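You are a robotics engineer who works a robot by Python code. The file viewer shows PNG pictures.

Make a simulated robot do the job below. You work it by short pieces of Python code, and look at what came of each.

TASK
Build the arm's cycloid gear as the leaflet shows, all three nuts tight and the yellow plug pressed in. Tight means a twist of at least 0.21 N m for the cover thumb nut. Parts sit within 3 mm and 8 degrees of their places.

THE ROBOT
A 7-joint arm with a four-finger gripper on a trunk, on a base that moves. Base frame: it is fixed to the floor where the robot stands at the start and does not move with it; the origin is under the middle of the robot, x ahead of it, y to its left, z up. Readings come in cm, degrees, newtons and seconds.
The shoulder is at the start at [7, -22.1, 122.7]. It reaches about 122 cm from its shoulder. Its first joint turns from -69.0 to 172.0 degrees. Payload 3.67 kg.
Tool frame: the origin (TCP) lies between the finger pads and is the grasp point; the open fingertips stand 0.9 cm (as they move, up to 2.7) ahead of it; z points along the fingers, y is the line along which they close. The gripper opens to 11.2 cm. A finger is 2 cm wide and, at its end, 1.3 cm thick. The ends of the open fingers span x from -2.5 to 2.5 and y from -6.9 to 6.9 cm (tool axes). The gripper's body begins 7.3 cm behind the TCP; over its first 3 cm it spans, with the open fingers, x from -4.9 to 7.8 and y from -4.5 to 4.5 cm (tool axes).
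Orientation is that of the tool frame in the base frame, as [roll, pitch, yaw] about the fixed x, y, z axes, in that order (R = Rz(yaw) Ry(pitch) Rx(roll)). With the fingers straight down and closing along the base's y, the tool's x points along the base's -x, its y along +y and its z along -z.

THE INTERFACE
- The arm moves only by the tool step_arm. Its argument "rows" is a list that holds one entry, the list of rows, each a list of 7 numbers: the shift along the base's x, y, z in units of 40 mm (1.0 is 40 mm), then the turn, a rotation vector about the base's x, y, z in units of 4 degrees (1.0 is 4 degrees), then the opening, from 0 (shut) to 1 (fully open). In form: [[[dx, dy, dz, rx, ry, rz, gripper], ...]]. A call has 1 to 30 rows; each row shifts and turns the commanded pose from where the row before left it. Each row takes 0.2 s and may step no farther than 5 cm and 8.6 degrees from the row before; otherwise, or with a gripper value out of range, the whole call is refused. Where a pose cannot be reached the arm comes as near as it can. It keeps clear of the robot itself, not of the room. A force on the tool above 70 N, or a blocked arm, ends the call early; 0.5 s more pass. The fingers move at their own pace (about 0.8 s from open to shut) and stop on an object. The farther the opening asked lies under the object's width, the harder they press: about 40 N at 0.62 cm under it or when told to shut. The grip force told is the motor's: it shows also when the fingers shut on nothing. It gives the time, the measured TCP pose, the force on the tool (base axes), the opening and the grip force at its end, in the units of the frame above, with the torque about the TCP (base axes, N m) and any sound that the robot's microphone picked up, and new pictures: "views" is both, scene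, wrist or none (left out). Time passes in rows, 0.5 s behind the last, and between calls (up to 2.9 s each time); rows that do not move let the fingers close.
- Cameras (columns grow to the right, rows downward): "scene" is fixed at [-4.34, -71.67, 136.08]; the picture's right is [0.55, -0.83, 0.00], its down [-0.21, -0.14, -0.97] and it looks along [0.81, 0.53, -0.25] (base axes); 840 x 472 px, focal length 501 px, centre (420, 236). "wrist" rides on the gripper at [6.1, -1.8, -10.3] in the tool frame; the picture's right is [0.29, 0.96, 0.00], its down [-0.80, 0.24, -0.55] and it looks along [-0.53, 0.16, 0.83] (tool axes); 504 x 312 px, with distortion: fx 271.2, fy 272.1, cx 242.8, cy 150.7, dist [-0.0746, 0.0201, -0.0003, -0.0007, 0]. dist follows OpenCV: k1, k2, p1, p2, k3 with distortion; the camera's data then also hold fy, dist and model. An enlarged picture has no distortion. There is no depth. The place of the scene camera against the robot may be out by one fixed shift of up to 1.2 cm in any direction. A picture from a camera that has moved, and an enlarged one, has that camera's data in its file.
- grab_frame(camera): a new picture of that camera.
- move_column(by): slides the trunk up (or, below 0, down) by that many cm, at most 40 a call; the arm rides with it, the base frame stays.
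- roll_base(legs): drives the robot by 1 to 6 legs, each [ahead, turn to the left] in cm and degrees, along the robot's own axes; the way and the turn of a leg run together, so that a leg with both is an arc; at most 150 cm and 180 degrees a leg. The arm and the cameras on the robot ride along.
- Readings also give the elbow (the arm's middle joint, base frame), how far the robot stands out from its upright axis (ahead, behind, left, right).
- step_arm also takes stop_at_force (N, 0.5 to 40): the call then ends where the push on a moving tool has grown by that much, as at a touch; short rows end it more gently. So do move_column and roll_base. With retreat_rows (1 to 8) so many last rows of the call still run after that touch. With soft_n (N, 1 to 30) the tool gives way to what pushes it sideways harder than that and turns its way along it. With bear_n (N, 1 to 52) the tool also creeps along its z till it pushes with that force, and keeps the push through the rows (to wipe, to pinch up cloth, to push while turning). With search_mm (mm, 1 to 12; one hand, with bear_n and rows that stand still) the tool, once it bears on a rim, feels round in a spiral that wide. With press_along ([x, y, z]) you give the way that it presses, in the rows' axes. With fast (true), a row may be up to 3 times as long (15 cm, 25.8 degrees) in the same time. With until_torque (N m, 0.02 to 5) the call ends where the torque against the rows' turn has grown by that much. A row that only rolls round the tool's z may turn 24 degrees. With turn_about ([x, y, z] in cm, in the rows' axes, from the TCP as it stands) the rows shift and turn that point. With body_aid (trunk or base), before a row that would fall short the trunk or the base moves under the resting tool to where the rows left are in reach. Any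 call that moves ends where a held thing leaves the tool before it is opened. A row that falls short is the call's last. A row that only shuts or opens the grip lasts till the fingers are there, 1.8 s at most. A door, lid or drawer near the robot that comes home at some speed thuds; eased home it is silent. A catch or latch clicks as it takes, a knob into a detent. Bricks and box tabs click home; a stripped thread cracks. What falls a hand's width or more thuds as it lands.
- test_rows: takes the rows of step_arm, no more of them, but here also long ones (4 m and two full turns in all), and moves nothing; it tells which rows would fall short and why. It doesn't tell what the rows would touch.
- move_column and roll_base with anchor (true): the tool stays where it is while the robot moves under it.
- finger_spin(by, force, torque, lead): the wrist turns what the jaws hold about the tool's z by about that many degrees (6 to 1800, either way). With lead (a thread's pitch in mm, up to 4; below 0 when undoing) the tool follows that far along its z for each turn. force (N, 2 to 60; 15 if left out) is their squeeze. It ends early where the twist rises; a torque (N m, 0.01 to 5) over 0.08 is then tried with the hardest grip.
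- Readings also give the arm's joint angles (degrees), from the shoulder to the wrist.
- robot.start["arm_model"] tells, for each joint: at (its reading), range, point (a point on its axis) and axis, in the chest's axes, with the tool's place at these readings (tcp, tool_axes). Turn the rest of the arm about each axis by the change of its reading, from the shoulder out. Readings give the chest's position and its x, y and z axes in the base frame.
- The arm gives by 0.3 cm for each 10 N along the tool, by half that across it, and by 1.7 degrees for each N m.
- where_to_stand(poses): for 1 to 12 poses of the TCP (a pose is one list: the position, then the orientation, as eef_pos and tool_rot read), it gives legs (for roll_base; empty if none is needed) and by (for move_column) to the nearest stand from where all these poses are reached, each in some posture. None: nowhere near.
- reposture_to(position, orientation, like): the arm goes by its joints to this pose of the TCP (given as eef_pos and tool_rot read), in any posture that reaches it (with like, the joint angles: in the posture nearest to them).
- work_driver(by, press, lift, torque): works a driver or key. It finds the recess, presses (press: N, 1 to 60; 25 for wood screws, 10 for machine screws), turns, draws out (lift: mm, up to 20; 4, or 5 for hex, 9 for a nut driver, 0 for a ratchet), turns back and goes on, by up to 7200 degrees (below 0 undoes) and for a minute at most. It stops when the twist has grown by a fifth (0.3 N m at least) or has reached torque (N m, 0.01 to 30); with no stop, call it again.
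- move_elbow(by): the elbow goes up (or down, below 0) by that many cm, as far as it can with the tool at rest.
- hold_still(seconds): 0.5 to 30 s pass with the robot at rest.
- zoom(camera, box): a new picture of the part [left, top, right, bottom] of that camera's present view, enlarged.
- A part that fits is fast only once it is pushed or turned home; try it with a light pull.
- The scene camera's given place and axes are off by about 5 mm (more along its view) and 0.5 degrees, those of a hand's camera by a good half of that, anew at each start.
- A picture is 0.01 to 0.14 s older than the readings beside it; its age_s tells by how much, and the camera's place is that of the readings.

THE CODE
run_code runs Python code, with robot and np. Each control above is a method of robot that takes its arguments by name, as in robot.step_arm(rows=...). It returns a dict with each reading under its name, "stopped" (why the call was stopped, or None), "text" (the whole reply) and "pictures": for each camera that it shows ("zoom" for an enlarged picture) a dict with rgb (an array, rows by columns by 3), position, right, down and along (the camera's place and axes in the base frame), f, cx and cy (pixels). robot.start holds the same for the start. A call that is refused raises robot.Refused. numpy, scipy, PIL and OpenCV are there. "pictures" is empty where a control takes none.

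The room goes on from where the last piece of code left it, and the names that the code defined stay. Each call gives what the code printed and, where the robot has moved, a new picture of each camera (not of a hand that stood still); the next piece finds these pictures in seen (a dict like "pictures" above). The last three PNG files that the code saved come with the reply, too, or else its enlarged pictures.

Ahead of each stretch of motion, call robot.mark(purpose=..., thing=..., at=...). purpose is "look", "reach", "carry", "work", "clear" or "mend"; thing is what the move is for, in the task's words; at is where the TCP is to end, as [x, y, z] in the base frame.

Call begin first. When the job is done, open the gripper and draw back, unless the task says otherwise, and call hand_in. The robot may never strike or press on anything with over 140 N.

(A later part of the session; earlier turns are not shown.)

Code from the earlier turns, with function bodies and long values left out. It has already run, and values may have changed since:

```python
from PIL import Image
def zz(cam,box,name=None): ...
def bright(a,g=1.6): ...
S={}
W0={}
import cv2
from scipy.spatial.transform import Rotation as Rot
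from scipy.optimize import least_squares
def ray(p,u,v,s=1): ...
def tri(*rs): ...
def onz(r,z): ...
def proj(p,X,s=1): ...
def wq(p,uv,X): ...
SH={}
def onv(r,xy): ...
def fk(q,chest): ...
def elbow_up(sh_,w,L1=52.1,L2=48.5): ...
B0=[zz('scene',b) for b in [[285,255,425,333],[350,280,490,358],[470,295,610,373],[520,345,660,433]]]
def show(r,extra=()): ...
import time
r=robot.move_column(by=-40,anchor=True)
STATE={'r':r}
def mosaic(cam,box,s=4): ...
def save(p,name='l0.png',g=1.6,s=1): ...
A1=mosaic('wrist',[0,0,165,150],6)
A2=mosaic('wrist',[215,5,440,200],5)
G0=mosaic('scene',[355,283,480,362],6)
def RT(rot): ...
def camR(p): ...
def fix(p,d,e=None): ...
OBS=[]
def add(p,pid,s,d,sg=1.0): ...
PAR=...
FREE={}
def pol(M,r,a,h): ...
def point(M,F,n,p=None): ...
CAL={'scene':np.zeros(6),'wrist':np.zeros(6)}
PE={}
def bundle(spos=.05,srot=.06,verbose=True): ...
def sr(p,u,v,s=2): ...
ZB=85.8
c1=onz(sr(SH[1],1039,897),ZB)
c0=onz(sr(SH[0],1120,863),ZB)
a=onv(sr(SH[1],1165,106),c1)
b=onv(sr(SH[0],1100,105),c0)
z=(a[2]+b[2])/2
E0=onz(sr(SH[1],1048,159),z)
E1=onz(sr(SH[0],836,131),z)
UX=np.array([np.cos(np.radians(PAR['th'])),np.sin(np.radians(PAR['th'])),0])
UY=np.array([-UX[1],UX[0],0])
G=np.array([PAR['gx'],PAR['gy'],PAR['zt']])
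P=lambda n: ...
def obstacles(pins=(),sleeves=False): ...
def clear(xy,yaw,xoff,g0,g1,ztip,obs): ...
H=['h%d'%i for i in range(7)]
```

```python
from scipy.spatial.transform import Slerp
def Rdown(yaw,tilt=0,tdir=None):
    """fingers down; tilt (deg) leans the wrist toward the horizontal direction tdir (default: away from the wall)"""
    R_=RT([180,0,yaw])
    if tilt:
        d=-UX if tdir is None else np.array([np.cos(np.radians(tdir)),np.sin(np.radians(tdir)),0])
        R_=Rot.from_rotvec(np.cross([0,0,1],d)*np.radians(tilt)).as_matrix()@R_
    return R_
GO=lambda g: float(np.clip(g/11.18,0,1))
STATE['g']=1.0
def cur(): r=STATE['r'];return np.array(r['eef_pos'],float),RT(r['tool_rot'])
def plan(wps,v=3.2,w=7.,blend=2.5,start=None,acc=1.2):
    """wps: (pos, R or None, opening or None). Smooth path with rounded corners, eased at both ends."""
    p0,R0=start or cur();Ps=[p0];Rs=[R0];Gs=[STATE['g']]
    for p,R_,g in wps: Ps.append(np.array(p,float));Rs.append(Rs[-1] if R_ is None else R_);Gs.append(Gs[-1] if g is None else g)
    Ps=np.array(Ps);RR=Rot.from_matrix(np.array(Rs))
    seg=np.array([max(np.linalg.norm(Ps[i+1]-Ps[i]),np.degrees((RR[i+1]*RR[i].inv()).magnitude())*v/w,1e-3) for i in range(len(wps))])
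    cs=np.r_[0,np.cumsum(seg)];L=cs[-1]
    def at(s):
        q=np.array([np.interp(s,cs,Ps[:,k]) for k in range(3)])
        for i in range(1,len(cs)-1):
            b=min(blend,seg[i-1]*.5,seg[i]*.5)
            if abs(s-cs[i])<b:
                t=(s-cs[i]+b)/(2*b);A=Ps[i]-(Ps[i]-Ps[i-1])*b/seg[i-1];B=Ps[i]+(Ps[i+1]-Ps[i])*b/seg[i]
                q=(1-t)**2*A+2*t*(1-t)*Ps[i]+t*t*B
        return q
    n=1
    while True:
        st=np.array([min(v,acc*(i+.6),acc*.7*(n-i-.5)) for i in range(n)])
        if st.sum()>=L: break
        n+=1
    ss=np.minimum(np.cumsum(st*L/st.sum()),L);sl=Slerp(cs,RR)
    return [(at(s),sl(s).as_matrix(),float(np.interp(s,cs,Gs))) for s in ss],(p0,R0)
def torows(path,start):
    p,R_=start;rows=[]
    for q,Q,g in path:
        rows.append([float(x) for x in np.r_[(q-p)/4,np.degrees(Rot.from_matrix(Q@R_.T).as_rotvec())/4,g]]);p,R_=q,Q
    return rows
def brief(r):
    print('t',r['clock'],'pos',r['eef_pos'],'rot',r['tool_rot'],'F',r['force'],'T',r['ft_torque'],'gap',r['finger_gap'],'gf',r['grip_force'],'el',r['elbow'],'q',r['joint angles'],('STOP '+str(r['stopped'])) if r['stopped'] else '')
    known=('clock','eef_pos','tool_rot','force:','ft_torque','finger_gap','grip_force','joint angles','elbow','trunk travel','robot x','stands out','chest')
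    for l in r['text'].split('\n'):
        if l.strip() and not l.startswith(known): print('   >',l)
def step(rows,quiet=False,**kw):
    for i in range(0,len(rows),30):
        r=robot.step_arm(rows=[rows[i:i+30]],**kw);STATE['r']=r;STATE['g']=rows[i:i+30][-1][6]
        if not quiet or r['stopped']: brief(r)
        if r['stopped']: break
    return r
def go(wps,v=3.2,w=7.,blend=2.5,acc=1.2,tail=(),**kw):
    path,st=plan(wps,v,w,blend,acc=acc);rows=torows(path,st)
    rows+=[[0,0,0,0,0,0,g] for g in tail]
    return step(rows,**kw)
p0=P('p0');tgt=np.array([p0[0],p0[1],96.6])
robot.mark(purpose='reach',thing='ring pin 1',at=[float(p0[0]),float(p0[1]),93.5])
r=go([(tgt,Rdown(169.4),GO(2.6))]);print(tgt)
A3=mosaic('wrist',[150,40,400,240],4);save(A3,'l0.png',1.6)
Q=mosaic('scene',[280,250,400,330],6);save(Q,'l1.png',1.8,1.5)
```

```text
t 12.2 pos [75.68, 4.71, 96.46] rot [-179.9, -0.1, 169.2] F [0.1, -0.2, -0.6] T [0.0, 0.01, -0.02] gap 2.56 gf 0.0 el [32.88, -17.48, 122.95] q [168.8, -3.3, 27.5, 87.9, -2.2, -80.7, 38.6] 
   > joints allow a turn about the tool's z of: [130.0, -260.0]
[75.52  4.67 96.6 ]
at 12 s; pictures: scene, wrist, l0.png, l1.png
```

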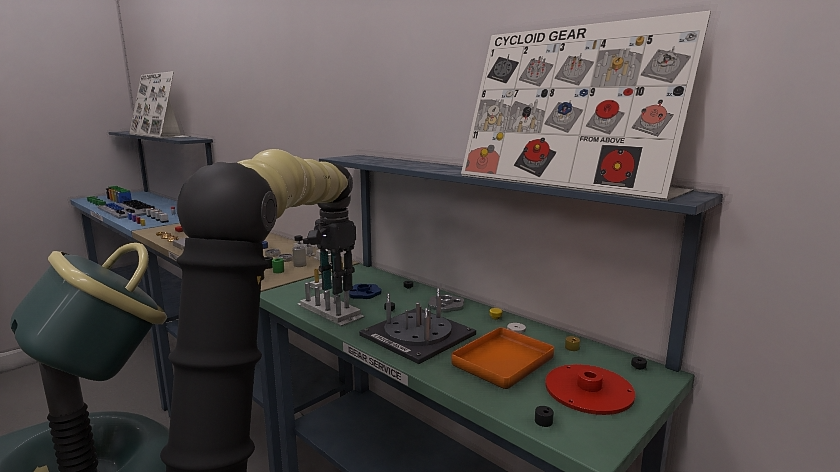

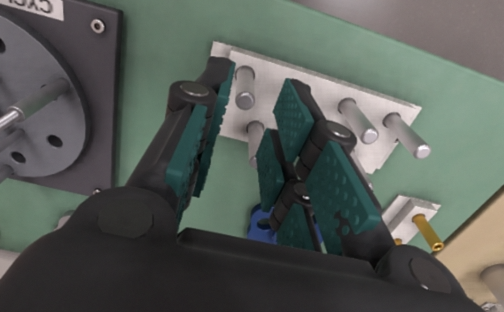

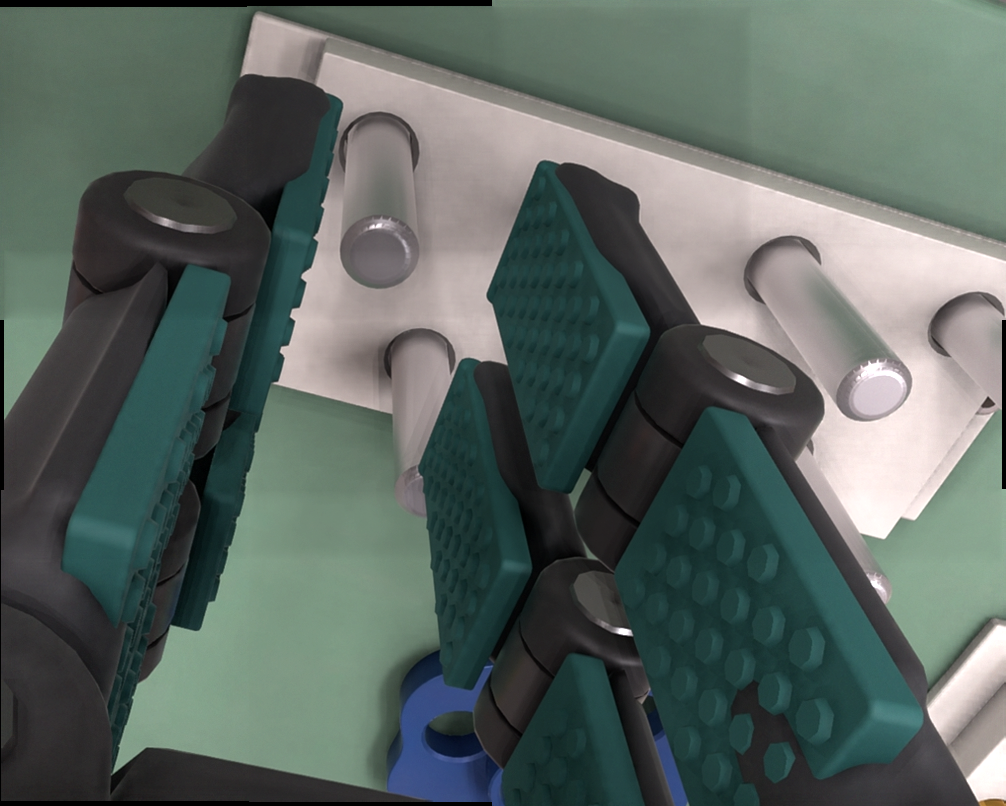

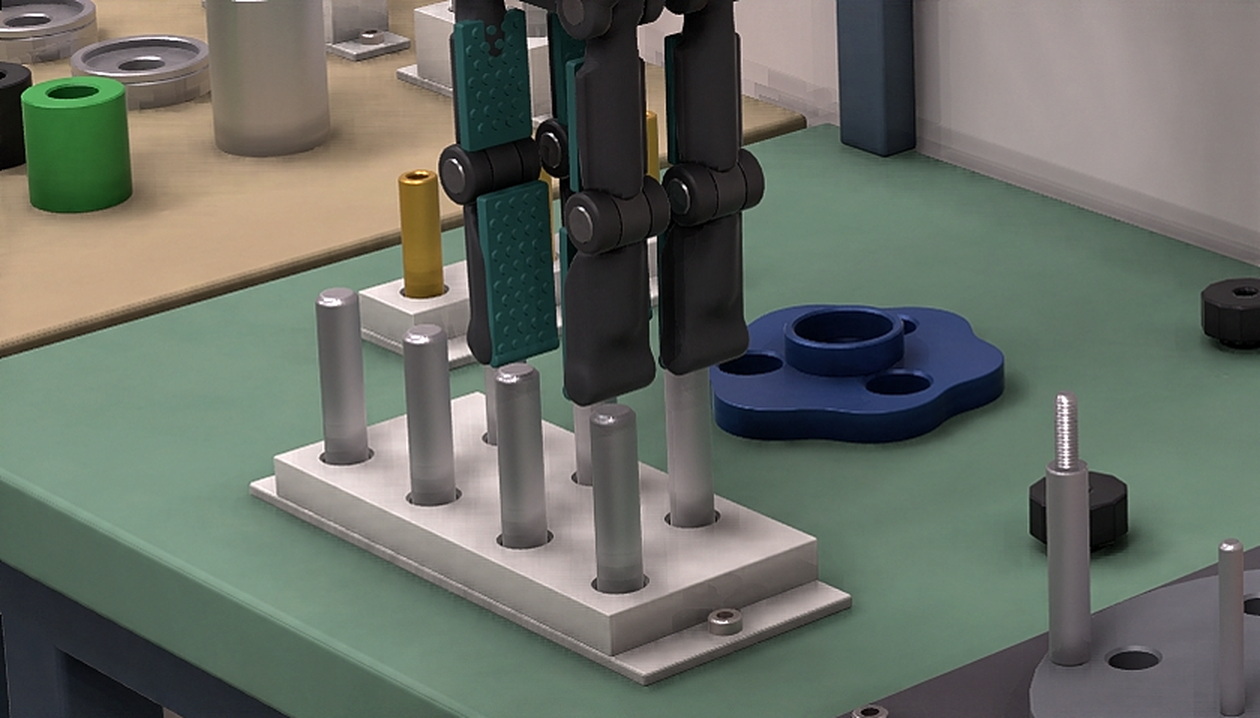

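```python
A4=mosaic('wrist',[0,5,125,205],4);save(A4,'l0.png',2.2)
A5=mosaic('wrist',[335,95,460,260],4);save(A5,'l1.png',1.5)
for A in (A3,A4,A5):
    q=fix(A,CAL['wrist']);print({n:proj(q,P(n))[0].round(0).tolist() for n in list(FREE)+H+['sL','c','o1','o0'] if 0<proj(q,P(n))[0][0]<A['rgb'].shape[1] and 0<proj(q,P(n))[0][1]<A['rgb'].shape[0]})
```

```text
{'p0': [383.0, 255.0], 'p1': [640.0, 326.0], 'p2': [879.0, 391.0], 'p4': [432.0, 493.0], 'p5': [655.0, 547.0], 'p6': [862.0, 597.0], 'rs0': [253.0, 190.0], 'rs2': [911.0, 774.0], 'blue': [556.0, 787.0], 'rc0': [327.0, 52.0], 'rc1': [245.0, 373.0], 'rf0': [259.0, 16.0], 'rf1': [188.0, 329.0]}
{'k0': [396.0, 97.0], 'k3': [404.0, 723.0], 'h0': [217.0, 349.0], 'h1': [238.0, 530.0], 'h2': [91.0, 591.0]}
{'p2': [141.0, 168.0], 'p3': [349.0, 225.0], 'p6': [125.0, 362.0], 'b0': [417.0, 589.0], 'rs2': [171.0, 530.0]}
at 12 s; pictures: l0.png, l1.png
```

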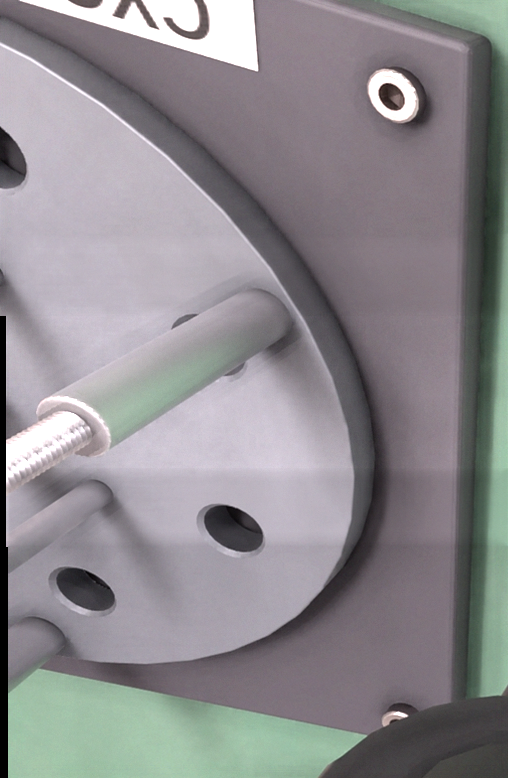

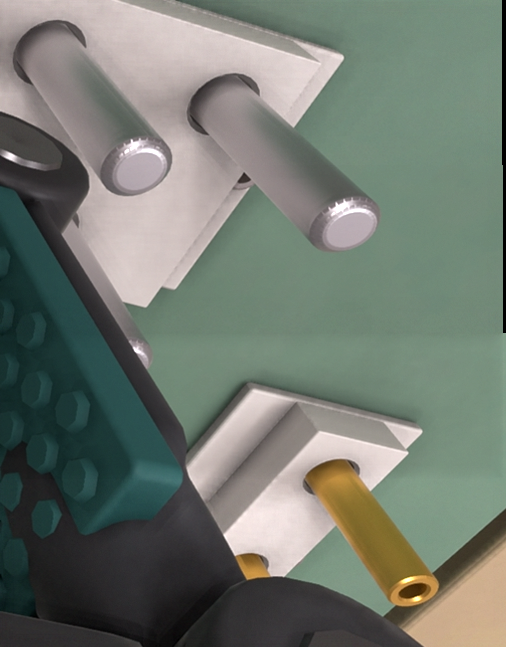

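```python
add(A3,2,1,dict(p0=(379,254),p2=(875,392),rc0=(324,52),rf0=(255,13)),1.)
add(A4,2,1,dict(k0=(392,97),h1=(231,529),h2=(84,591),tL=(74,425)),1.)
add(A5,2,1,dict(p2=(138,169),p3=(346,226),b0=(413,589)),1.)
s=bundle(spos=.1,srot=.1)
for n in ['p0','p1','p2','p3','p4','p5','p6','h0','h3','c']: print(n,P(n),end='; ')
def totool(p,u,v,axis,val):
    q=fix(p,CAL['wrist']);o,d=ray(q,u,v);R_=RT(p['rot']);o=R_.T@(o-p['eef']);d=R_.T@d
    return o+d*(val-o[axis])/d[axis]
print()
for uv in [(541,163),(487,296),(463,361),(419,466)]: print(totool(A3,*uv,1,1.28))
print(totool(A3,341,99,0,2.5),totool(A3,240,78,0,2.5))
```

```text
rms 0.4712906141901911 [(0, 'sL', array([-1.8,  2.5]))]
{'gx': 79.41, 'gy': -15.07, 'th': -10.59, 'zt': 88.01, 'Rh': 5.19, 'ph': 12.89, 'Rs': 6.67, 'hs': 7.01, 'ht': 5.11, 'Ro': 2.79, 'po': 45.22, 'ho': 4.41, 'hc': 5.5, 'Rd': 0.91, 'hd': 4.4, 'zk': 87.42, 'zp': 92.22, 'zs': 91.14, 'xa': 2.49, 'xb': 0.48, 'yg': 5.59, 'zf': 0.89}
{'scene': array([-0.27,  0.84,  0.01, -0.16, -0.05,  0.07]), 'wrist': array([-0.25, -0.15, -0.18, -0.14, -0.21, -0.17])}
{0: array([ 0.02, -0.  ,  0.  , -0.01, -0.02,  0.  ]), 1: array([-0.02, -0.04,  0.02, -0.04,  0.  , -0.05]), 2: array([ 0.01,  0.04, -0.01,  0.04, -0.01,  0.06])}
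p0 [75.48  4.65 92.22]; p1 [76.25  8.77 92.22]; p2 [77.01 12.89 92.22]; p3 [77.77 16.99 92.22]; p4 [79.78  5.97 92.22]; p5 [80.54 10.1  92.22]; p6 [81.31 14.2  92.22]; h0 [ 78.05 -10.06  88.01]; h3 [ 82.81 -19.    88.01]; c [ 79.41 -15.07  93.51]; 
[2.6  1.28 2.68]
[0.63 1.28 2.74]
[-0.38  1.28  2.64]
[-2.36  1.28  2.77]
[ 2.5  -1.35  3.2 ] [ 2.5  -2.63  2.79]
at 12 s; pictures: none, as the robot has not moved
```

```python
p0=P('p0');tgt=np.array([p0[0],p0[1],93.55])
r=go([(tgt,Rdown(169.4),GO(2.0))],v=2);print(tgt)
r=step([[0,0,0,0,0,0,0.0]])
Q=mosaic('scene',[300,265,384,325],6);save(Q,'l1.png',1.8,1.5)
A6=mosaic('wrist',[200,50,326,130],4);save(A6,'l0.png',1.8,2)
```

```text
t 13.6 pos [75.37, 4.54, 93.63] rot [179.6, 0.2, 169.7] F [0.5, 0.1, -0.5] T [-0.03, 0.01, 0.02] gap 2.0 gf 0.0 el [33.5, -17.81, 122.72] q [168.6, -2.7, 28.0, 91.5, -2.9, -76.8, 38.9] 
   > joints allow a turn about the tool's z of: [130.0, -260.0]
[75.48  4.65 93.55]
t 14.2 pos [75.4, 4.54, 93.6] rot [179.7, 0.2, 169.6] F [0.3, 0.3, 0.0] T [0.03, -0.02, 0.04] gap 0.43 gf 38.4 el [33.5, -17.81, 122.72] q [168.6, -2.7, 28.0, 91.5, -2.9, -76.8, 38.9] 
   > mean force: [0.33, 0.03, 0.19]
   > joints allow a turn about the tool's z of: [130.0, -260.0]
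at 14 s; pictures: scene, wrist, l1.png, l0.png
```

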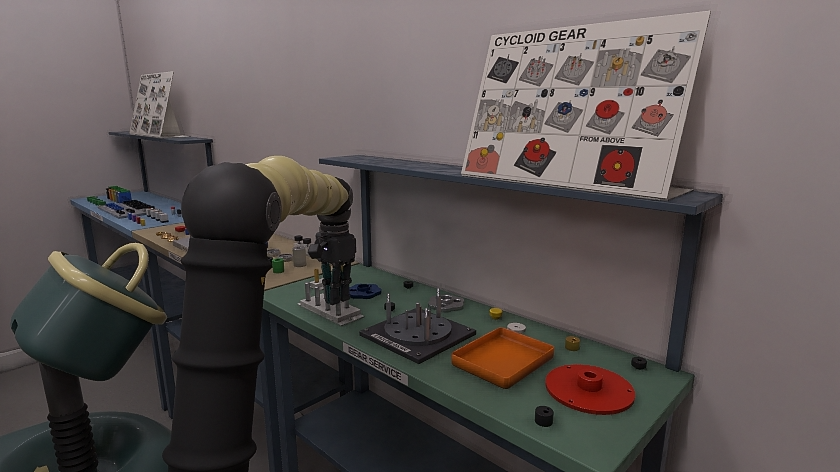

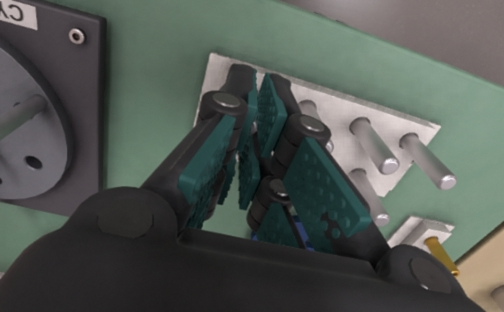

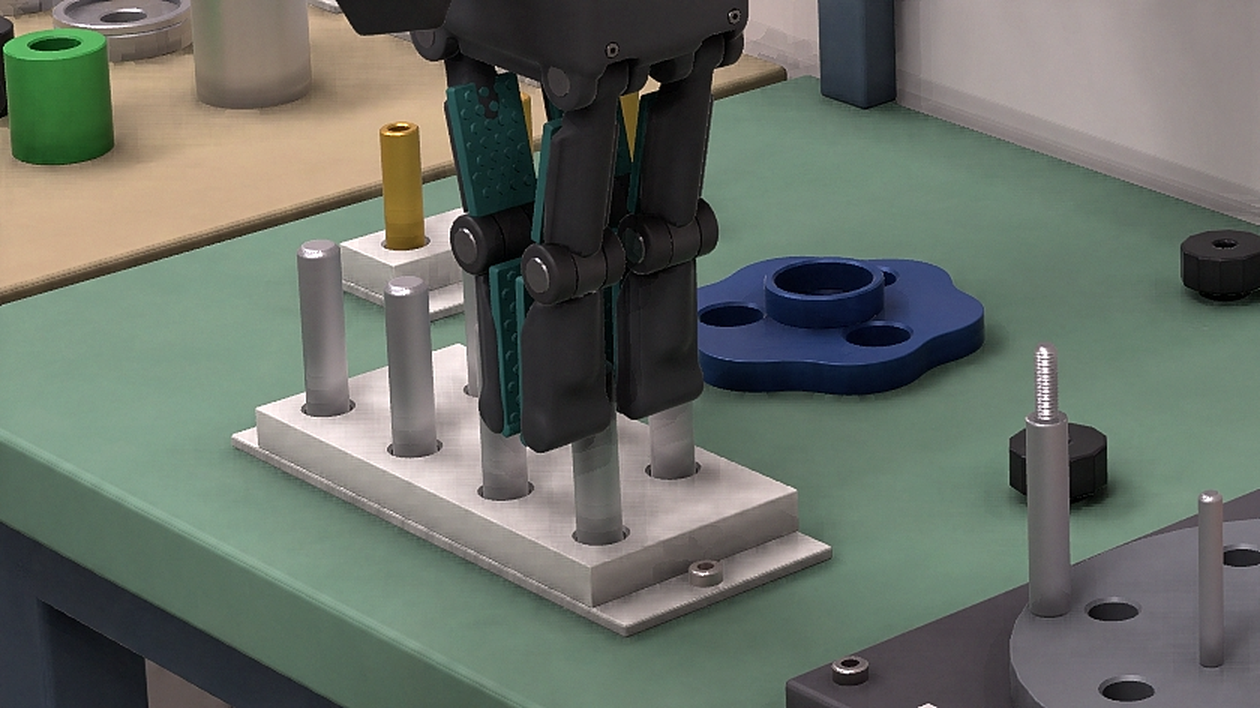

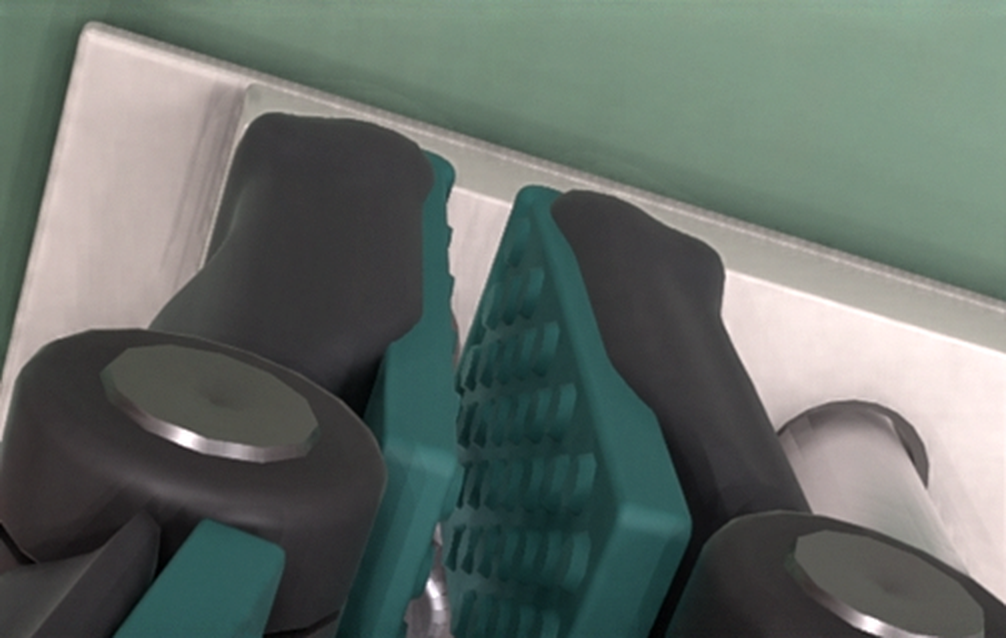

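```python
def crops(A,names,name='l0.png',half=45,s=3,g=1.8,e=None,pts=None):
    q=fix(A,CAL[A['cam']],e);ims=[]
    for n in names:
        u,v=proj(q,pts[n] if pts and n in pts else P(n))[0]
        im=cv2.warpAffine(bright(A['rgb'],g),np.array([[s,0,s*(half-u)],[0,s,s*(half-v)]]),(2*half*s,2*half*s),flags=cv2.INTER_CUBIC)
        c=half*s;cv2.drawMarker(im,(c,c),(255,0,0),cv2.MARKER_CROSS,14,1);cv2.putText(im,n,(4,16),0,.6,(255,255,0),1);ims.append(im)
    return ims
A7=mosaic('wrist',[0,10,110,190],5);A8=mosaic('wrist',[350,120,470,270],5)
Image.fromarray(np.hstack(crops(A7,['k0','h1'])+crops(A8,['p2','p3','b0'],g=1.3))).save('l0.png')
print(A7['f'],np.linalg.norm(P('k0')-A7['position']),np.linalg.norm(P('p2')-A7['position']))
```

```text
1233.625 19.540726758266096 16.688657010004132
at 14 s; pictures: l0.png
```

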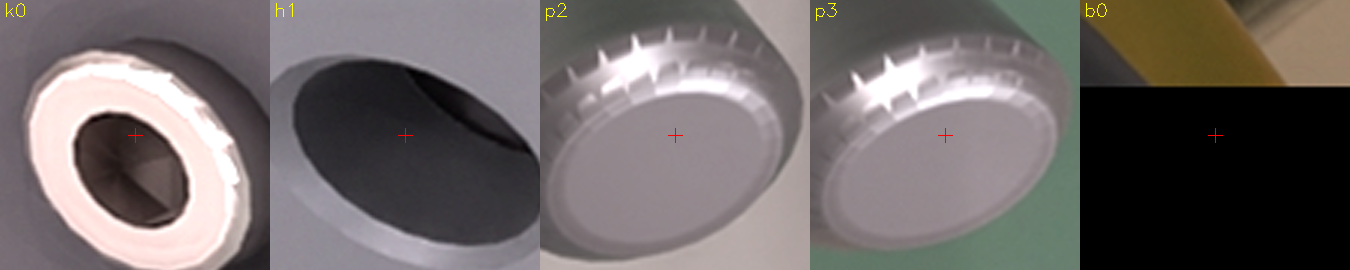

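```python
from scipy.ndimage import map_coordinates,gaussian_filter
def circ(c,r_,n=36,a0=0,a1=360):
    a=np.radians(np.linspace(a0,a1,n,endpoint=False));e=np.stack([np.cos(a),np.sin(a),0*a],1)
    return np.array(c)+r_*e,np.stack([-e[:,1],e[:,0],0*a],1)
def line(a,b,n=20):
    a=np.array(a,float);b=np.array(b,float);t=np.linspace(.08,.92,n)[:,None];return a+(b-a)*t,np.tile((b-a)/np.linalg.norm(b-a),(n,1))
def gray(A):
    if 'g' not in A: A['g']=gaussian_filter(np.sqrt(A['rgb'].astype(np.float32)+4),(.9,.9,0))
    return A['g']
def edges(A,q,X,T,rng,thr=.08):
    """for model edge points X with tangents T: image point of the nearest strong edge, normal, validity"""
    uv=proj(q,X);t=proj(q,X+T*.02)-uv;t/=np.linalg.norm(t,axis=1,keepdims=True)+1e-9;n=np.stack([-t[:,1],t[:,0]],1)
    dep=(X-q['position'])@q['along'];R_=np.clip(rng*A['f']/np.maximum(dep,3),2,60);K=int(R_.max())+2;k=np.arange(-K,K+1)
    Gm=gray(A);pr=0
    for o in(-1.5,0,1.5):
        pu=uv[:,None,0]+n[:,None,0]*k+t[:,None,0]*o;pv=uv[:,None,1]+n[:,None,1]*k+t[:,None,1]*o
        pr=pr+np.stack([map_coordinates(Gm[...,c],[pv,pu],order=1,mode='nearest') for c in range(3)],-1)/3
    gd=np.linalg.norm(np.gradient(pr,axis=1),axis=-1)/1.73
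    pk=np.zeros_like(gd,bool);pk[:,1:-1]=(gd[:,1:-1]>=gd[:,:-2])&(gd[:,1:-1]>gd[:,2:])
    sc_=np.where(pk&(np.abs(k)<=R_[:,None]),gd*np.exp(-.5*(k/R_[:,None])**2*2),0);j=sc_.argmax(1).clip(1,2*K-1);i=np.arange(len(X))
    a,b,c=gd[i,j-1],gd[i,j],gd[i,j+1];off=k[j]+np.clip(.5*(a-c)/np.minimum(a-2*b+c,-1e-9),-.5,.5)
    h,w=Gm.shape[:2];m=uv+n*off[:,None]
    ok=(sc_.max(1)>0)&(b>thr)&(dep>3)&(uv[:,0]>R_+2)&(uv[:,0]<w-R_-2)&(uv[:,1]>R_+2)&(uv[:,1]<h-R_-2)&(pr.min((1,2))>2.2)
    return m,n,ok
def handmask(A,X,q,e=None):
    """True where the hand hides X"""
    R_=RT(A['rot']);t=A['eef']
    if e is not None: R_=Rot.from_rotvec(np.radians(e[3:])).as_matrix()@R_;t=t+e[:3]
    o=R_.T@(q['position']-t);D=(X-q['position'])@R_;g=A['gap']/2;hid=np.zeros(len(X),bool)
    zt_=2.75 if g<3.3 else 2.75-1.85*((g-1.5)/4.1)**2
    bx=[]
    for s_ in(-1,1):
        bx+=[((-2.6,s_*(g-.15),zt_-4.2),(2.6,s_*(g+1.45),zt_+.1)),((-2.9,s_*(g-.1),zt_-5.6),(2.9,s_*(g+2.1),zt_-3.4))]
        for f_ in(.15,.4,.65,.9):
            y=g+(1.6-g)*f_;z=zt_-5-f_*(zt_+2.3);bx.append(((-2.7,s_*(y-.4),z-.8),(2.7,s_*(y+1.9),z+.8)))
    for a,b in bx:
        lo,hi=np.minimum(a,b),np.maximum(a,b)
        t1=(lo-o)/D;t2=(hi-o)/D;tn=np.minimum(t1,t2).max(1);tf=np.maximum(t1,t2).min(1);hid|=(tn<tf)&(tf>0)&(tn<1)
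    if A['cam']=='wrist':
        c=(X-q['position'])@camR(q);u=c[:,0]/c[:,2]*271+243;v=c[:,1]/c[:,2]*271+151
        hid|=v>np.interp(u,[0,60,85,130,165,185,370,390,430,504],[270,218,192,183,200,224,252,240,238,300])
    return hid
def cylmask(X,o,cyls):
    hid=np.zeros(len(X),bool);D=X-o
    for c,r_,z0,z1 in cyls:
        a=(D[:,:2]**2).sum(1);f_=o[:2]-c[:2];b=D[:,:2]@f_;cc=f_@f_-(r_+.06)**2;dsc=b*b-a*cc;s_=np.sqrt(np.maximum(dsc,0))
        t0=np.maximum((-b-s_)/a,(z1+.05-o[2])/D[:,2]);t1=np.minimum(np.minimum((-b+s_)/a,(z0-o[2])/D[:,2]),1)
        own=np.linalg.norm(X[:,:2]-c[:2],axis=1)<r_+.03
        hid|=(dsc>0)&(t0<t1)&~own
    return hid
def fitcircle(A,c,r_,e=None,rng=.12,fit='xyr',cyls=None,hand=False,arc=(0,360),thr=.08):
    q=fix(A,CAL[A['cam']],e);x=np.r_[c,r_].astype(float);idx=['xyzr'.index(k) for k in fit]
    for it,rg in enumerate([rng,rng*.7,rng*.45,min(.04,rng*.4),.03]):
        X,T=circ(x[:3],x[3],72,*arc);m,n,ok=edges(A,q,X,T,rg,thr)
        if hand: ok&=~handmask(A,X,q,e)
        if cyls: ok&=~cylmask(X,q['position'],cyls)
        if ok.sum()<10: return x,0,9
        def res(y):
            z=x.copy();z[idx]=y;return ((proj(q,circ(z[:3],z[3],72,*arc)[0])-m)*n).sum(1)[ok]
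        s=least_squares(res,x[idx],loss='cauchy',f_scale=1.);x[idx]=s.x
    return x,int(ok.sum()),round(float(np.median(np.abs(s.fun))),2)
def draw(A,items,e=None,name='l0.png',g=1.7,s=1,crop=None):
    q=fix(A,CAL[A['cam']],e);im=cv2.resize(bright(A['rgb'],g),None,fx=s,fy=s,interpolation=cv2.INTER_CUBIC)
    for X in items:
        for u,v in proj(q,X,s):
            if abs(u)<9e3 and abs(v)<9e3: cv2.circle(im,(int(round(u*8)),int(round(v*8))),8,(255,30,30),-1,cv2.LINE_AA,3)
    if crop: im=im[int(crop[1]*s):int(crop[3]*s),int(crop[0]*s):int(crop[2]*s)]
    if name: Image.fromarray(im).save(name)
    return im
for A,e,ns in((A4,PE[2],['h1','h2']),(A1,PE[1],['h3']),(G0,None,['h0','h3','h4','h5','h6'])):
    for n in ns:
        print(n,'outer',fitcircle(A,P(n),.76,e,.05,thr=.03)[0]-np.r_[P(n),0],'inner',fitcircle(A,P(n)-[0,0,.12],.63,e,.05)[0]-np.r_[P(n),0])
for A,e,ns in((A4,PE[2],['k0']),(A1,PE[1],['k2','k3'])):
    for n in ns: print(n,fitcircle(A,P(n),.2,e,.06)[0]-np.r_[P(n),0],fitcircle(A,P(n),.42,e,.06)[0]-np.r_[P(n),0])
for A,e,ns in((A2,PE[1],['p0','p1','p2','p3']),(A5,PE[2],['p2','p3'])):
    for n in ns: print(n,fitcircle(A,P(n),.42,e,.05)[0]-np.r_[P(n),0],fitcircle(A,P(n)-[0,0,.17],.6,e,.05)[0]-np.r_[P(n),0])
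print('ring',fitcircle(G0,P('c')-[0,0,PAR['hc']],7.45,None,.2))
```

```text
h1 outer [ 0.06 -0.05  0.    0.72] inner [ 0.06 -0.05 -0.12  0.62]
h2 outer [ 0.06 -0.05  0.    0.72] inner [ 0.07 -0.07 -0.12  0.62]
h3 outer [ 0.03 -0.02  0.    0.72] inner [ 0.03 -0.01 -0.12  0.62]
h0 outer [0.03 0.01 0.   0.7 ] inner [ 0.09  0.06 -0.12  0.59]
h3 outer [0.03 0.02 0.   0.71] inner [ 0.09  0.06 -0.12  0.6 ]
h4 outer [0.03 0.02 0.   0.71] inner [ 0.09  0.05 -0.12  0.6 ]
h5 outer [0.03 0.01 0.   0.71] inner [ 0.09  0.05 -0.12  0.6 ]
h6 outer [0.03 0.01 0.   0.71] inner [ 0.09  0.05 -0.12  0.6 ]
k0 [-0.   -0.01  0.    0.22] [-0.01  0.02  0.    0.43]
k2 [ 0.01 -0.02  0.    0.22] [-0.02  0.02  0.    0.44]
k3 [ 0.03 -0.02  0.    0.22] [ 0.01 -0.    0.    0.44]
p0 [-0.    0.03  0.    0.41] [ 0.02  0.   -0.17  0.6 ]
p1 [-0.    0.03  0.    0.41] [ 0.03  0.01 -0.17  0.6 ]
p2 [-0.    0.03  0.    0.41] [ 0.03  0.03 -0.17  0.6 ]
p3 [0.02 0.06 0.   0.41] [-0.02  0.01 -0.17  0.56]
p2 [0.01 0.02 0.   0.43] [-0.01 -0.02 -0.17  0.6 ]
p3 [0.03 0.05 0.   0.44] [ 0.05  0.06 -0.17  0.61]
ring (array([ 79.36, -15.09,  88.01,   7.36]), 63, 0.19)
at 14 s; pictures: none, as the robot has not moved
```

```python
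def gf(M,a,b,h): 
    t=np.radians(M['th']);return np.array([M['gx']+a*np.cos(t)-b*np.sin(t),M['gy']+a*np.sin(t)+b*np.cos(t),M['zt']+h])
def togf(X): t=np.radians(PAR['th']);d=np.array(X)[:2]-[PAR['gx'],PAR['gy']];return np.array([d[0]*np.cos(t)+d[1]*np.sin(t),-d[0]*np.sin(t)+d[1]*np.cos(t)])
print([togf(onz(sr(G0,*uv),87.03)) for uv in [(290,631),(339,609),(770,809),(718,837)]])
print([togf(P(n)) for n in ['k0','k1','k2','k3','p0','p3','p4','rc0','rc1','rf0','rf1','rs0','rs2','b0','b1','b2']])
q=fix(A2,CAL['wrist'],PE[1]);print([togf(onz(ray(q,*uv),z)) for uv,z in [((786,415),87.35),((606,634),87.35),((802,425),86.15),((630,631),86.15)]])
q=fix(W0[1],CAL['wrist'],PE[0]);print([togf(onz(ray(q,*uv,3),z)) for uv,z in [((1172,326),87.35),((1310,380),87.35),((832,727),87.35),((1096,253),86.15),((1357,368),86.15),((764,655),86.15)]])
print([P(n)[2] for n in ['rc0','rc1','rf0','rf1','rs0','rs2']])
```

```text
[array([-8.84,  5.5 ]), array([-7.64,  5.55]), array([-7.58, -5.46]), array([-8.88, -5.54])]
[array([-7.96,  7.99]), array([-7.97, -8.  ]), array([ 8.  , -7.96]), array([7.98, 7.99]), array([-7.48, 18.66]), array([-7.51, 31.21]), array([-3.5 , 20.75]), array([-8.91, 17.22]), array([-2.05, 17.26]), array([-8.91, 15.85]), array([-2.09, 15.84]), array([-5.77, 16.5 ]), array([ 6.05, 38.9 ]), array([ 1.81, 41.  ]), array([ 6.02, 41.01]), array([10.2 , 41.01])]
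[array([-9.02, 32.8 ]), array([-2.07, 32.77]), array([-8.9 , 34.09]), array([-2.08, 34.05])]
[array([ 0.4 , 39.51]), array([ 0.3 , 42.39]), array([11.67, 39.64]), array([ 0.37, 38.18]), array([ 0.41, 43.87]), array([11.63, 38.24])]
[np.float64(87.40076501211804), np.float64(87.3758660984561), np.float64(86.1789636705096), np.float64(86.19928883554579), np.float64(86.61830634743477), np.float64(86.5078666406757)]
at 14 s; pictures: none, as the robot has not moved
```

```python
PAR.update(rho=.72,rhi=.62,dhi=.1,rk=.22,rko=.44,ks=8.,rp=.42,rr=7.37,la=-8.85,lb=-7.62,lw=5.5,hl=-.98,
           ra=-8.92,rb=-2.06,rl=17.24,rm=32.78,hr=-.62,fl=15.85,fm=34.07,hf=-1.82,rc=.4,ro=.3,rs=.5,hk=-.6,rsl=.42)
for i in range(7): PAR[f'px{i}'],PAR[f'py{i}']=togf(P(f'p{i}'))
for i in range(3): PAR[f'bx{i}'],PAR[f'by{i}']=togf(P(f'b{i}'))
PAR['hp']=PAR['zp']-PAR['zt'];PAR['hb']=PAR['zs']-PAR['zt']
def point(M,F,n,p=None,_old=point):
    if n[0]=='k' and n[1].isdigit(): a,b=[(-1,1),(-1,-1),(1,-1),(1,1)][int(n[1])];return gf(M,a*M['ks'],b*M['ks'],M['hk'])
    if n[0]=='p' and n[1].isdigit(): return gf(M,M['px'+n[1]],M['py'+n[1]],M['hp'])
    if n[0]=='b' and n[1].isdigit(): return gf(M,M['bx'+n[1]],M['by'+n[1]],M['hb'])
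    return _old(M,F,n,p)
def sil(c,r_,z0,z1,o,n=10):
    d=c[:2]-o[:2];L=np.linalg.norm(d);d=d/L;pp=np.array([-d[1],d[0]]);out=[]
    for s_ in(-1,1):
        xy=c[:2]-d*r_*r_/L+s_*pp*r_*np.sqrt(max(1-(r_/L)**2,0));out.append(line(np.r_[xy,z0],np.r_[xy,z1],n))
    return out
WORLD=dict(rack=set(range(7)),holes=set(range(7)),brack={0,1,2},sleeves=set(),inner=True,cover=False,pinh=4.9)
def feats(M,o,Wd):
    Pm=lambda n:point(M,FREE,n);F=[];cy=[];z=M['zt'];up=np.array([0,0,1.])
    for i in range(7):
        c=Pm(f'h{i}')
        if i in Wd['holes']: F+=[('ho',circ(c,M['rho'],24)),('hi',circ(c-up*M['dhi'],M['rhi'],24))]
        else: cy.append((c,.62,z,z+Wd['pinh']))
    for i in range(4): F+=[('k',circ(Pm(f'k{i}'),M['rk'],20))]
    for i in Wd['rack']: c=Pm(f'p{i}');F+=[('p',circ(c,M['rp'],20))];cy.append((c,.6,z-.6,c[2]))
    for i in Wd['brack']: c=Pm(f'b{i}');cy.append((c,.6,z-.6,c[2]))
    F+=[('ring',circ(gf(M,0,0,0),M['rr'],90))]
    for (a,b,c,d,h,nm) in[(M['la'],M['lb'],-M['lw'],M['lw'],M['hl'],'lab'),(M['ra'],M['rb'],M['rl'],M['rm'],M['hr'],'rack')]:
        cs=[gf(M,a,c,h),gf(M,b,c,h),gf(M,b,d,h),gf(M,a,d,h)]
        F+=[(nm,line(cs[i],cs[(i+1)%4],30 if i%2 else(8 if nm=='lab' else 16))) for i in range(4)]
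    for y in(M['fl'],M['fm']): F+=[('fl',line(gf(M,M['ra'],y,M['hf']),gf(M,M['rb'],y,M['hf']),14))]
    for n in('tL','tB','tR'):
        c=Pm(n);cy+=[(c,.5,z,c[2]),(c,.3,z,z+M['hs'])];F+=[('st',f) for f in sil(c,M['rs'],z+.2,c[2]-.2,o)]
    for i in range(3):
        c=Pm(f'o{i}');s_=i in Wd['sleeves'];cy.append((c,.62 if s_ else .3,z,c[2]+.4*s_))
        if not s_: F+=[('o',f) for f in sil(c,M['ro'],z+.2,c[2]-.2,o)]
    c=Pm('c');cy+=[(c,.4,z,c[2]),(Pm('d'),.2,z,z+M['hd'])]
    if Wd['inner']: F+=[('c',f) for f in sil(c,M['rc'],z+.2,c[2]-.2,o)]
    else: cy.append((c,4.9,z,z+Wd.get('stack',1.)))
    if Wd['cover']: cy.append((c,7.6,z+5,z+5.8))
    cy+=list(Wd.get('extra',[]))
    X=np.concatenate([f[1][0] for f in F]);T=np.concatenate([f[1][1] for f in F]);nm=np.concatenate([[f[0]]*len(f[1][0]) for f in F])
    return X,T,nm,cy
def match(A,e,Wd,rng,M=None,C=None):
    q=fix(A,(C or CAL)[A['cam']],e);X,T,nm,cy=feats(M or PAR,q['position'],Wd)
    rg=np.where(np.isin(nm,['ho','hi']),min(rng,.06) if rng<.1 else rng,rng)
    m,n,ok=edges(A,q,X,T,rg,.05);ok&=~cylmask(X,q['position'],cy)
    if rng>=.1: ok&=nm!='ho'
    if A['cam']=='wrist': ok&=~handmask(A,X,q,e)
    return m,n,ok,nm
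def locate(As,e0=None,rngs=(.3,.2,.12,.07,.04,.03),Wd=None,say=True):
    Wd=Wd or WORLD;e=np.zeros(6) if e0 is None else e0.copy()
    for rg in rngs:
        ms=[match(A,e,Wd,rg) for A in As];Xs=[feats(PAR,fix(A,CAL['wrist'],e)['position'],Wd)[0] for A in As]
        def res(e): return np.concatenate([((proj(fix(A,CAL['wrist'],e),X[ok])-m[ok])*n[ok]).sum(1)*1100/A['f'] for A,X,(m,n,ok,nm) in zip(As,Xs,ms)]+[2*e/[.15,.15,.15,.3,.3,.3]])
        s=least_squares(res,e,loss='cauchy',f_scale=max(1.,rg*12));e=s.x
    f=s.fun[:-6];cov=np.linalg.inv(s.jac.T@s.jac)
    if say: print('locate e',e,'n',len(f),'med',np.median(np.abs(f)).round(2),'inl',(np.abs(f)<1.2).mean().round(2),'sd',np.sqrt(np.diag(cov))*2)
    return e
W_0=dict(WORLD);W_3=dict(WORLD,rack=set(range(1,7)))
PE[3]=locate([A6,A7,A8],Wd=W_3)
for w in B0: w['cam']='scene'
VIEWS=[(W0[0],0,W_0),(W0[2],0,W_0),(A1,1,W_0),(A2,1,W_0),(A3,2,W_0),(A4,2,W_0),(A5,2,W_0),(A6,3,W_3),(A7,3,W_3),(A8,3,W_3),(G0,'s',W_0),(B0[0],'s',W_0)]
for w in W0.values(): w['gap']=11.18
def ebundle(ks,rngs=(.08,.05,.035),spos=.1,srot=.2):
    es=sorted({v[1] for v in VIEWS if v[1]!='s'});TO=[o for o in OBS if o[2][0]=='T' or o[2] in('sL','sB','sR','c','d','o0','o2','b0','b1','b2','tL','tB','tR')]
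    for rg in rngs:
        ms=[match(A,None if pid=='s' else PE[pid],Wd,rg) for A,pid,Wd in VIEWS]
        x0=np.r_[[PAR[k] for k in ks],CAL['scene'],CAL['wrist'],np.concatenate([PE[k] for k in es])]
        def un(x):
            M=dict(PAR);M.update(zip(ks,x));i=len(ks);return M,{'scene':x[i:i+6],'wrist':x[i+6:i+12]},{k:x[i+12+6*j:i+18+6*j] for j,k in enumerate(es)}
        def res(x):
            M,C,E=un(x);out=[];fc={}
            for (A,pid,Wd),(m,n,ok,nm) in zip(VIEWS,ms):
                q=fix(A,C[A['cam']],None if pid=='s' else E[pid])
                if pid not in fc: fc[pid]=feats(M,q['position'],Wd)[0]
                out.append(((proj(q,fc[pid][ok])-m[ok])*n[ok]).sum(1)*.6)
            for p,pid,n,u,v,sg in TO:
                out.append((proj(fix(p,C[p['cam']],None if pid=='s' or n[0]=='T' else E[pid]),point(M,FREE,n,p))[0]-(u,v))/sg/1.5)
            out+=[C['scene']/[.9,.9,1.2,.5,.5,.5],C['wrist']/[.3,.3,.4,.3,.3,.3]]+[E[k]/([spos]*3+[srot]*3) for k in es]
            out.append(np.array([(M['xa']-2.5)/.08,(M['xb']-.5)/.1,(M['yg']-5.59)/.08,(M['zf']-.9)/.08]));out.append((x[:len(ks)]-x0[:len(ks)])/1.)
            return np.concatenate(out)
        s=least_squares(res,x0,loss='soft_l1',f_scale=.8,max_nfev=12);M,C,E=un(s.x);PAR.update(M);CAL.update(C);PE.update(E)
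    print('med',np.median(np.abs(s.fun)),[int(m[2].sum()) for m in ms]);print({k:round(float(PAR[k]),3) for k in ks});print(CAL);print(PE)
KS=[k for k in PAR if k not in('zk','zp','zs','rko','rsl','ks')]
t0=time.time();ebundle(KS);print(time.time()-t0)
```

```text
locate e [-0.12  0.02 -0.1  -0.11 -0.03 -0.16] n 196 med 0.63 inl 0.76 sd [0.01 0.02 0.01 0.08 0.11 0.04]
med 0.14048763001972978 [238, 359, 152, 237, 75, 230, 64, 9, 137, 45, 624, 432]
{'gx': 79.452, 'gy': -15.13, 'th': -10.531, 'zt': 87.952, 'Rh': 5.206, 'ph': 12.832, 'Rs': 6.706, 'hs': 7.03, 'ht': 5.114, 'Ro': 2.805, 'po': 45.106, 'ho': 4.423, 'hc': 5.514, 'Rd': 0.9, 'hd': 4.411, 'xa': 2.492, 'xb': 0.477, 'yg': 5.593, 'zf': 0.897, 'rho': 0.718, 'rhi': 0.617, 'dhi': 0.088, 'rk': 0.224, 'rp': 0.437, 'rr': 7.391, 'la': -8.972, 'lb': -7.649, 'lw': 5.508, 'hl': -0.952, 'ra': -8.961, 'rb': -2.038, 'rl': 17.276, 'rm': 32.803, 'hr': -0.634, 'fl': 15.855, 'fm': 34.194, 'hf': -1.846, 'rc': 0.405, 'ro': 0.298, 'rs': 0.52, 'hk': -0.606, 'px0': -7.54, 'py0': 18.708, 'px1': -7.549, 'py1': 22.902, 'px2': -7.531, 'py2': 27.104, 'px3': -7.526, 'py3': 31.305, 'px4': -3.489, 'py4': 20.826, 'px5': -3.538, 'py5': 25.006, 'px6': -3.523, 'py6': 29.209, 'bx0': 1.767, 'by0': 41.011, 'bx1': 5.963, 'by1': 40.977, 'bx2': 10.127, 'by2': 40.953, 'hp': 4.241, 'hb': 3.149}
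{'scene': array([-0.22,  0.73, -0.33, -0.21, -0.04,  0.07]), 'wrist': array([-0.25, -0.12, -0.17,  0.02, -0.21, -0.15])}
{0: array([ 0.15,  0.  ,  0.08,  0.01,  0.17, -0.04]), 1: array([-0.  , -0.04,  0.05, -0.06, -0.03, -0.01]), 2: array([ 0.  ,  0.02, -0.04,  0.03, -0.04,  0.13]), 3: array([-0.13,  0.01, -0.08, -0.08, -0.07, -0.04])}
40.71697473526001
at 14 s; pictures: none, as the robot has not moved
```

```python
STATE['cmd']=(np.array([75.36,4.61,93.52]),RT([179.9,0.1,169.6]))
def cur(): return STATE['cmd'][0].copy(),STATE['cmd'][1].copy()
def meas(): r=STATE['r'];return np.array(r['eef_pos'],float),RT(r['tool_rot'])
def brief(r):
    print('t',r['clock'],'pos',r['eef_pos'],'rot',r['tool_rot'],'F',r['force'],'T',r['ft_torque'],'gap',r['finger_gap'],'gf',r['grip_force'],'el',r['elbow'],'q',r['joint angles'],('STOP '+str(r['stopped'])) if r['stopped'] else '')
    known=('clock','eef_pos','tool_rot','force:','ft_torque','finger_gap','grip_force','joint angles','elbow','trunk travel','robot x','stands out','chest','joints allow')
    for l in r['text'].split('\n'):
        if l.strip() and not l.startswith(known): print('   >',l)
def step(rows,quiet=False,**kw):
    for i in range(0,len(rows),30):
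        rs=rows[i:i+30];r=robot.step_arm(rows=[rs],**kw);STATE['r']=r;STATE['g']=rs[-1][6]
        p,R_=cur()
        for w in rs: p=p+4*np.array(w[:3]);R_=Rot.from_rotvec(np.radians(4*np.array(w[3:6]))).as_matrix()@R_
        STATE['cmd']=meas() if r['stopped'] or any(k in kw for k in('soft_n','bear_n','turn_about')) else (p,R_)
        if not quiet or r['stopped']: brief(r)
        if r['stopped']: break
    return r
def refresh():
    global UX,UY,G
    UX=np.array([np.cos(np.radians(PAR['th'])),np.sin(np.radians(PAR['th'])),0]);UY=np.array([-UX[1],UX[0],0]);G=gf(PAR,0,0,0)
refresh()
c1=onz(sr(SH[1],1039,897),PAR['zt']-2.2); c0=onz(sr(SH[0],1120,863),PAR['zt']-2.2)
a=onv(sr(SH[1],1165,106),c1);b=onv(sr(SH[0],1100,105),c0);z=(a[2]+b[2])/2
E0=onz(sr(SH[1],1048,159),z);E1=onz(sr(SH[0],836,131),z);print(togf(E0),togf(E1),z,onv(sr(SH[1],1046,197),E0),togf(c0),togf(c1))
SHELF=dict(a=9.85,z0=118.85,z1=120.2)
def shelfd(X):
    X=np.atleast_2d(X);a=(X-G)@UX;da=np.maximum(SHELF['a']-a,0);dz=np.maximum(np.maximum(SHELF['z0']-X[:,2],X[:,2]-SHELF['z1']-25),0);return np.hypot(da,dz)
def clearance(p,R_):
    w=p-R_[:,2]*22.15;sh_=np.array(STATE['r']['chest position'])+[7,-22.1,0];e=elbow_up(sh_,w,52.13,48.14)
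    if e is None: return -9,-9,-9
    t=np.linspace(0,30,16)[:,None];u=(e-w)/np.linalg.norm(e-w)
    body=np.array([[x,y,z] for x in(-4.9,4.5) for y in(-4.6,4.6) for z in(-7.3,-15.2)]+[[8,y,z] for y in(-4,0) for z in(-9,-14)])@R_.T+p
    return shelfd(w)[0]-4.6,(shelfd(w+u*t)-4.8).min(),shelfd(body).min()
def check(wps,**kw):
    path,st=plan(wps,**kw);c=np.array([clearance(p,R_) for p,R_,g in path]);t=robot.test_rows(rows=[torows(path,st)[:30]])['text']
    print('rows',len(path),'shelf clearance wrist/forearm/body',c.min(0),t)
h=P('h3');Rp=Rdown(163);c=cur()[0]
wps=[([c[0],c[1],96.5],None,0),([c[0]+.8,c[1]-2,103.6],None,0),([h[0],h[1],103.6],Rp,0),([h[0],h[1],96.6],Rp,0)]
check(wps)
robot.mark(purpose='carry',thing='ring pin 1',at=[float(h[0]),float(h[1]),94.3])
r=go(wps);print(h)
WORLD['rack']=set(range(1,7))
A9=mosaic('wrist',[90,0,440,230],3);save(A9,'l0.png',1.8)
Q=mosaic('scene',[390,285,474,345],6);save(Q,'l1.png',1.8,1.5)
e=locate([A9]);print('true',A9['eef']+e[:3])
```

```text
[ 10.24 -49.13] [ 9.88 48.46] 120.2398667416485 [ 80.54 -65.41 118.91] [23.84 49.27] [ 24.47 -49.1 ]
rows 16 shelf clearance wrist/forearm/body [1.18 0.98 1.1 ] every row is in reach
t 18.2 pos [83.02, -19.09, 96.72] rot [180.0, -0.1, 162.8] F [0.0, 0.1, -0.4] T [0.0, 0.01, -0.05] gap 0.39 gf 37.5 el [36.25, -30.12, 121.82] q [165.5, 9.6, 15.0, 85.8, -12.8, -82.7, 31.1] 
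[ 82.86 -19.07  87.95]
locate e [-0.03 -0.04 -0.05  0.09  0.04  0.  ] n 268 med 0.26 inl 0.85 sd [0.02 0.01 0.02 0.09 0.1  0.03]
true [ 82.99 -19.13  96.67]
at 18 s; pictures: scene, wrist, l0.png, l1.png
```

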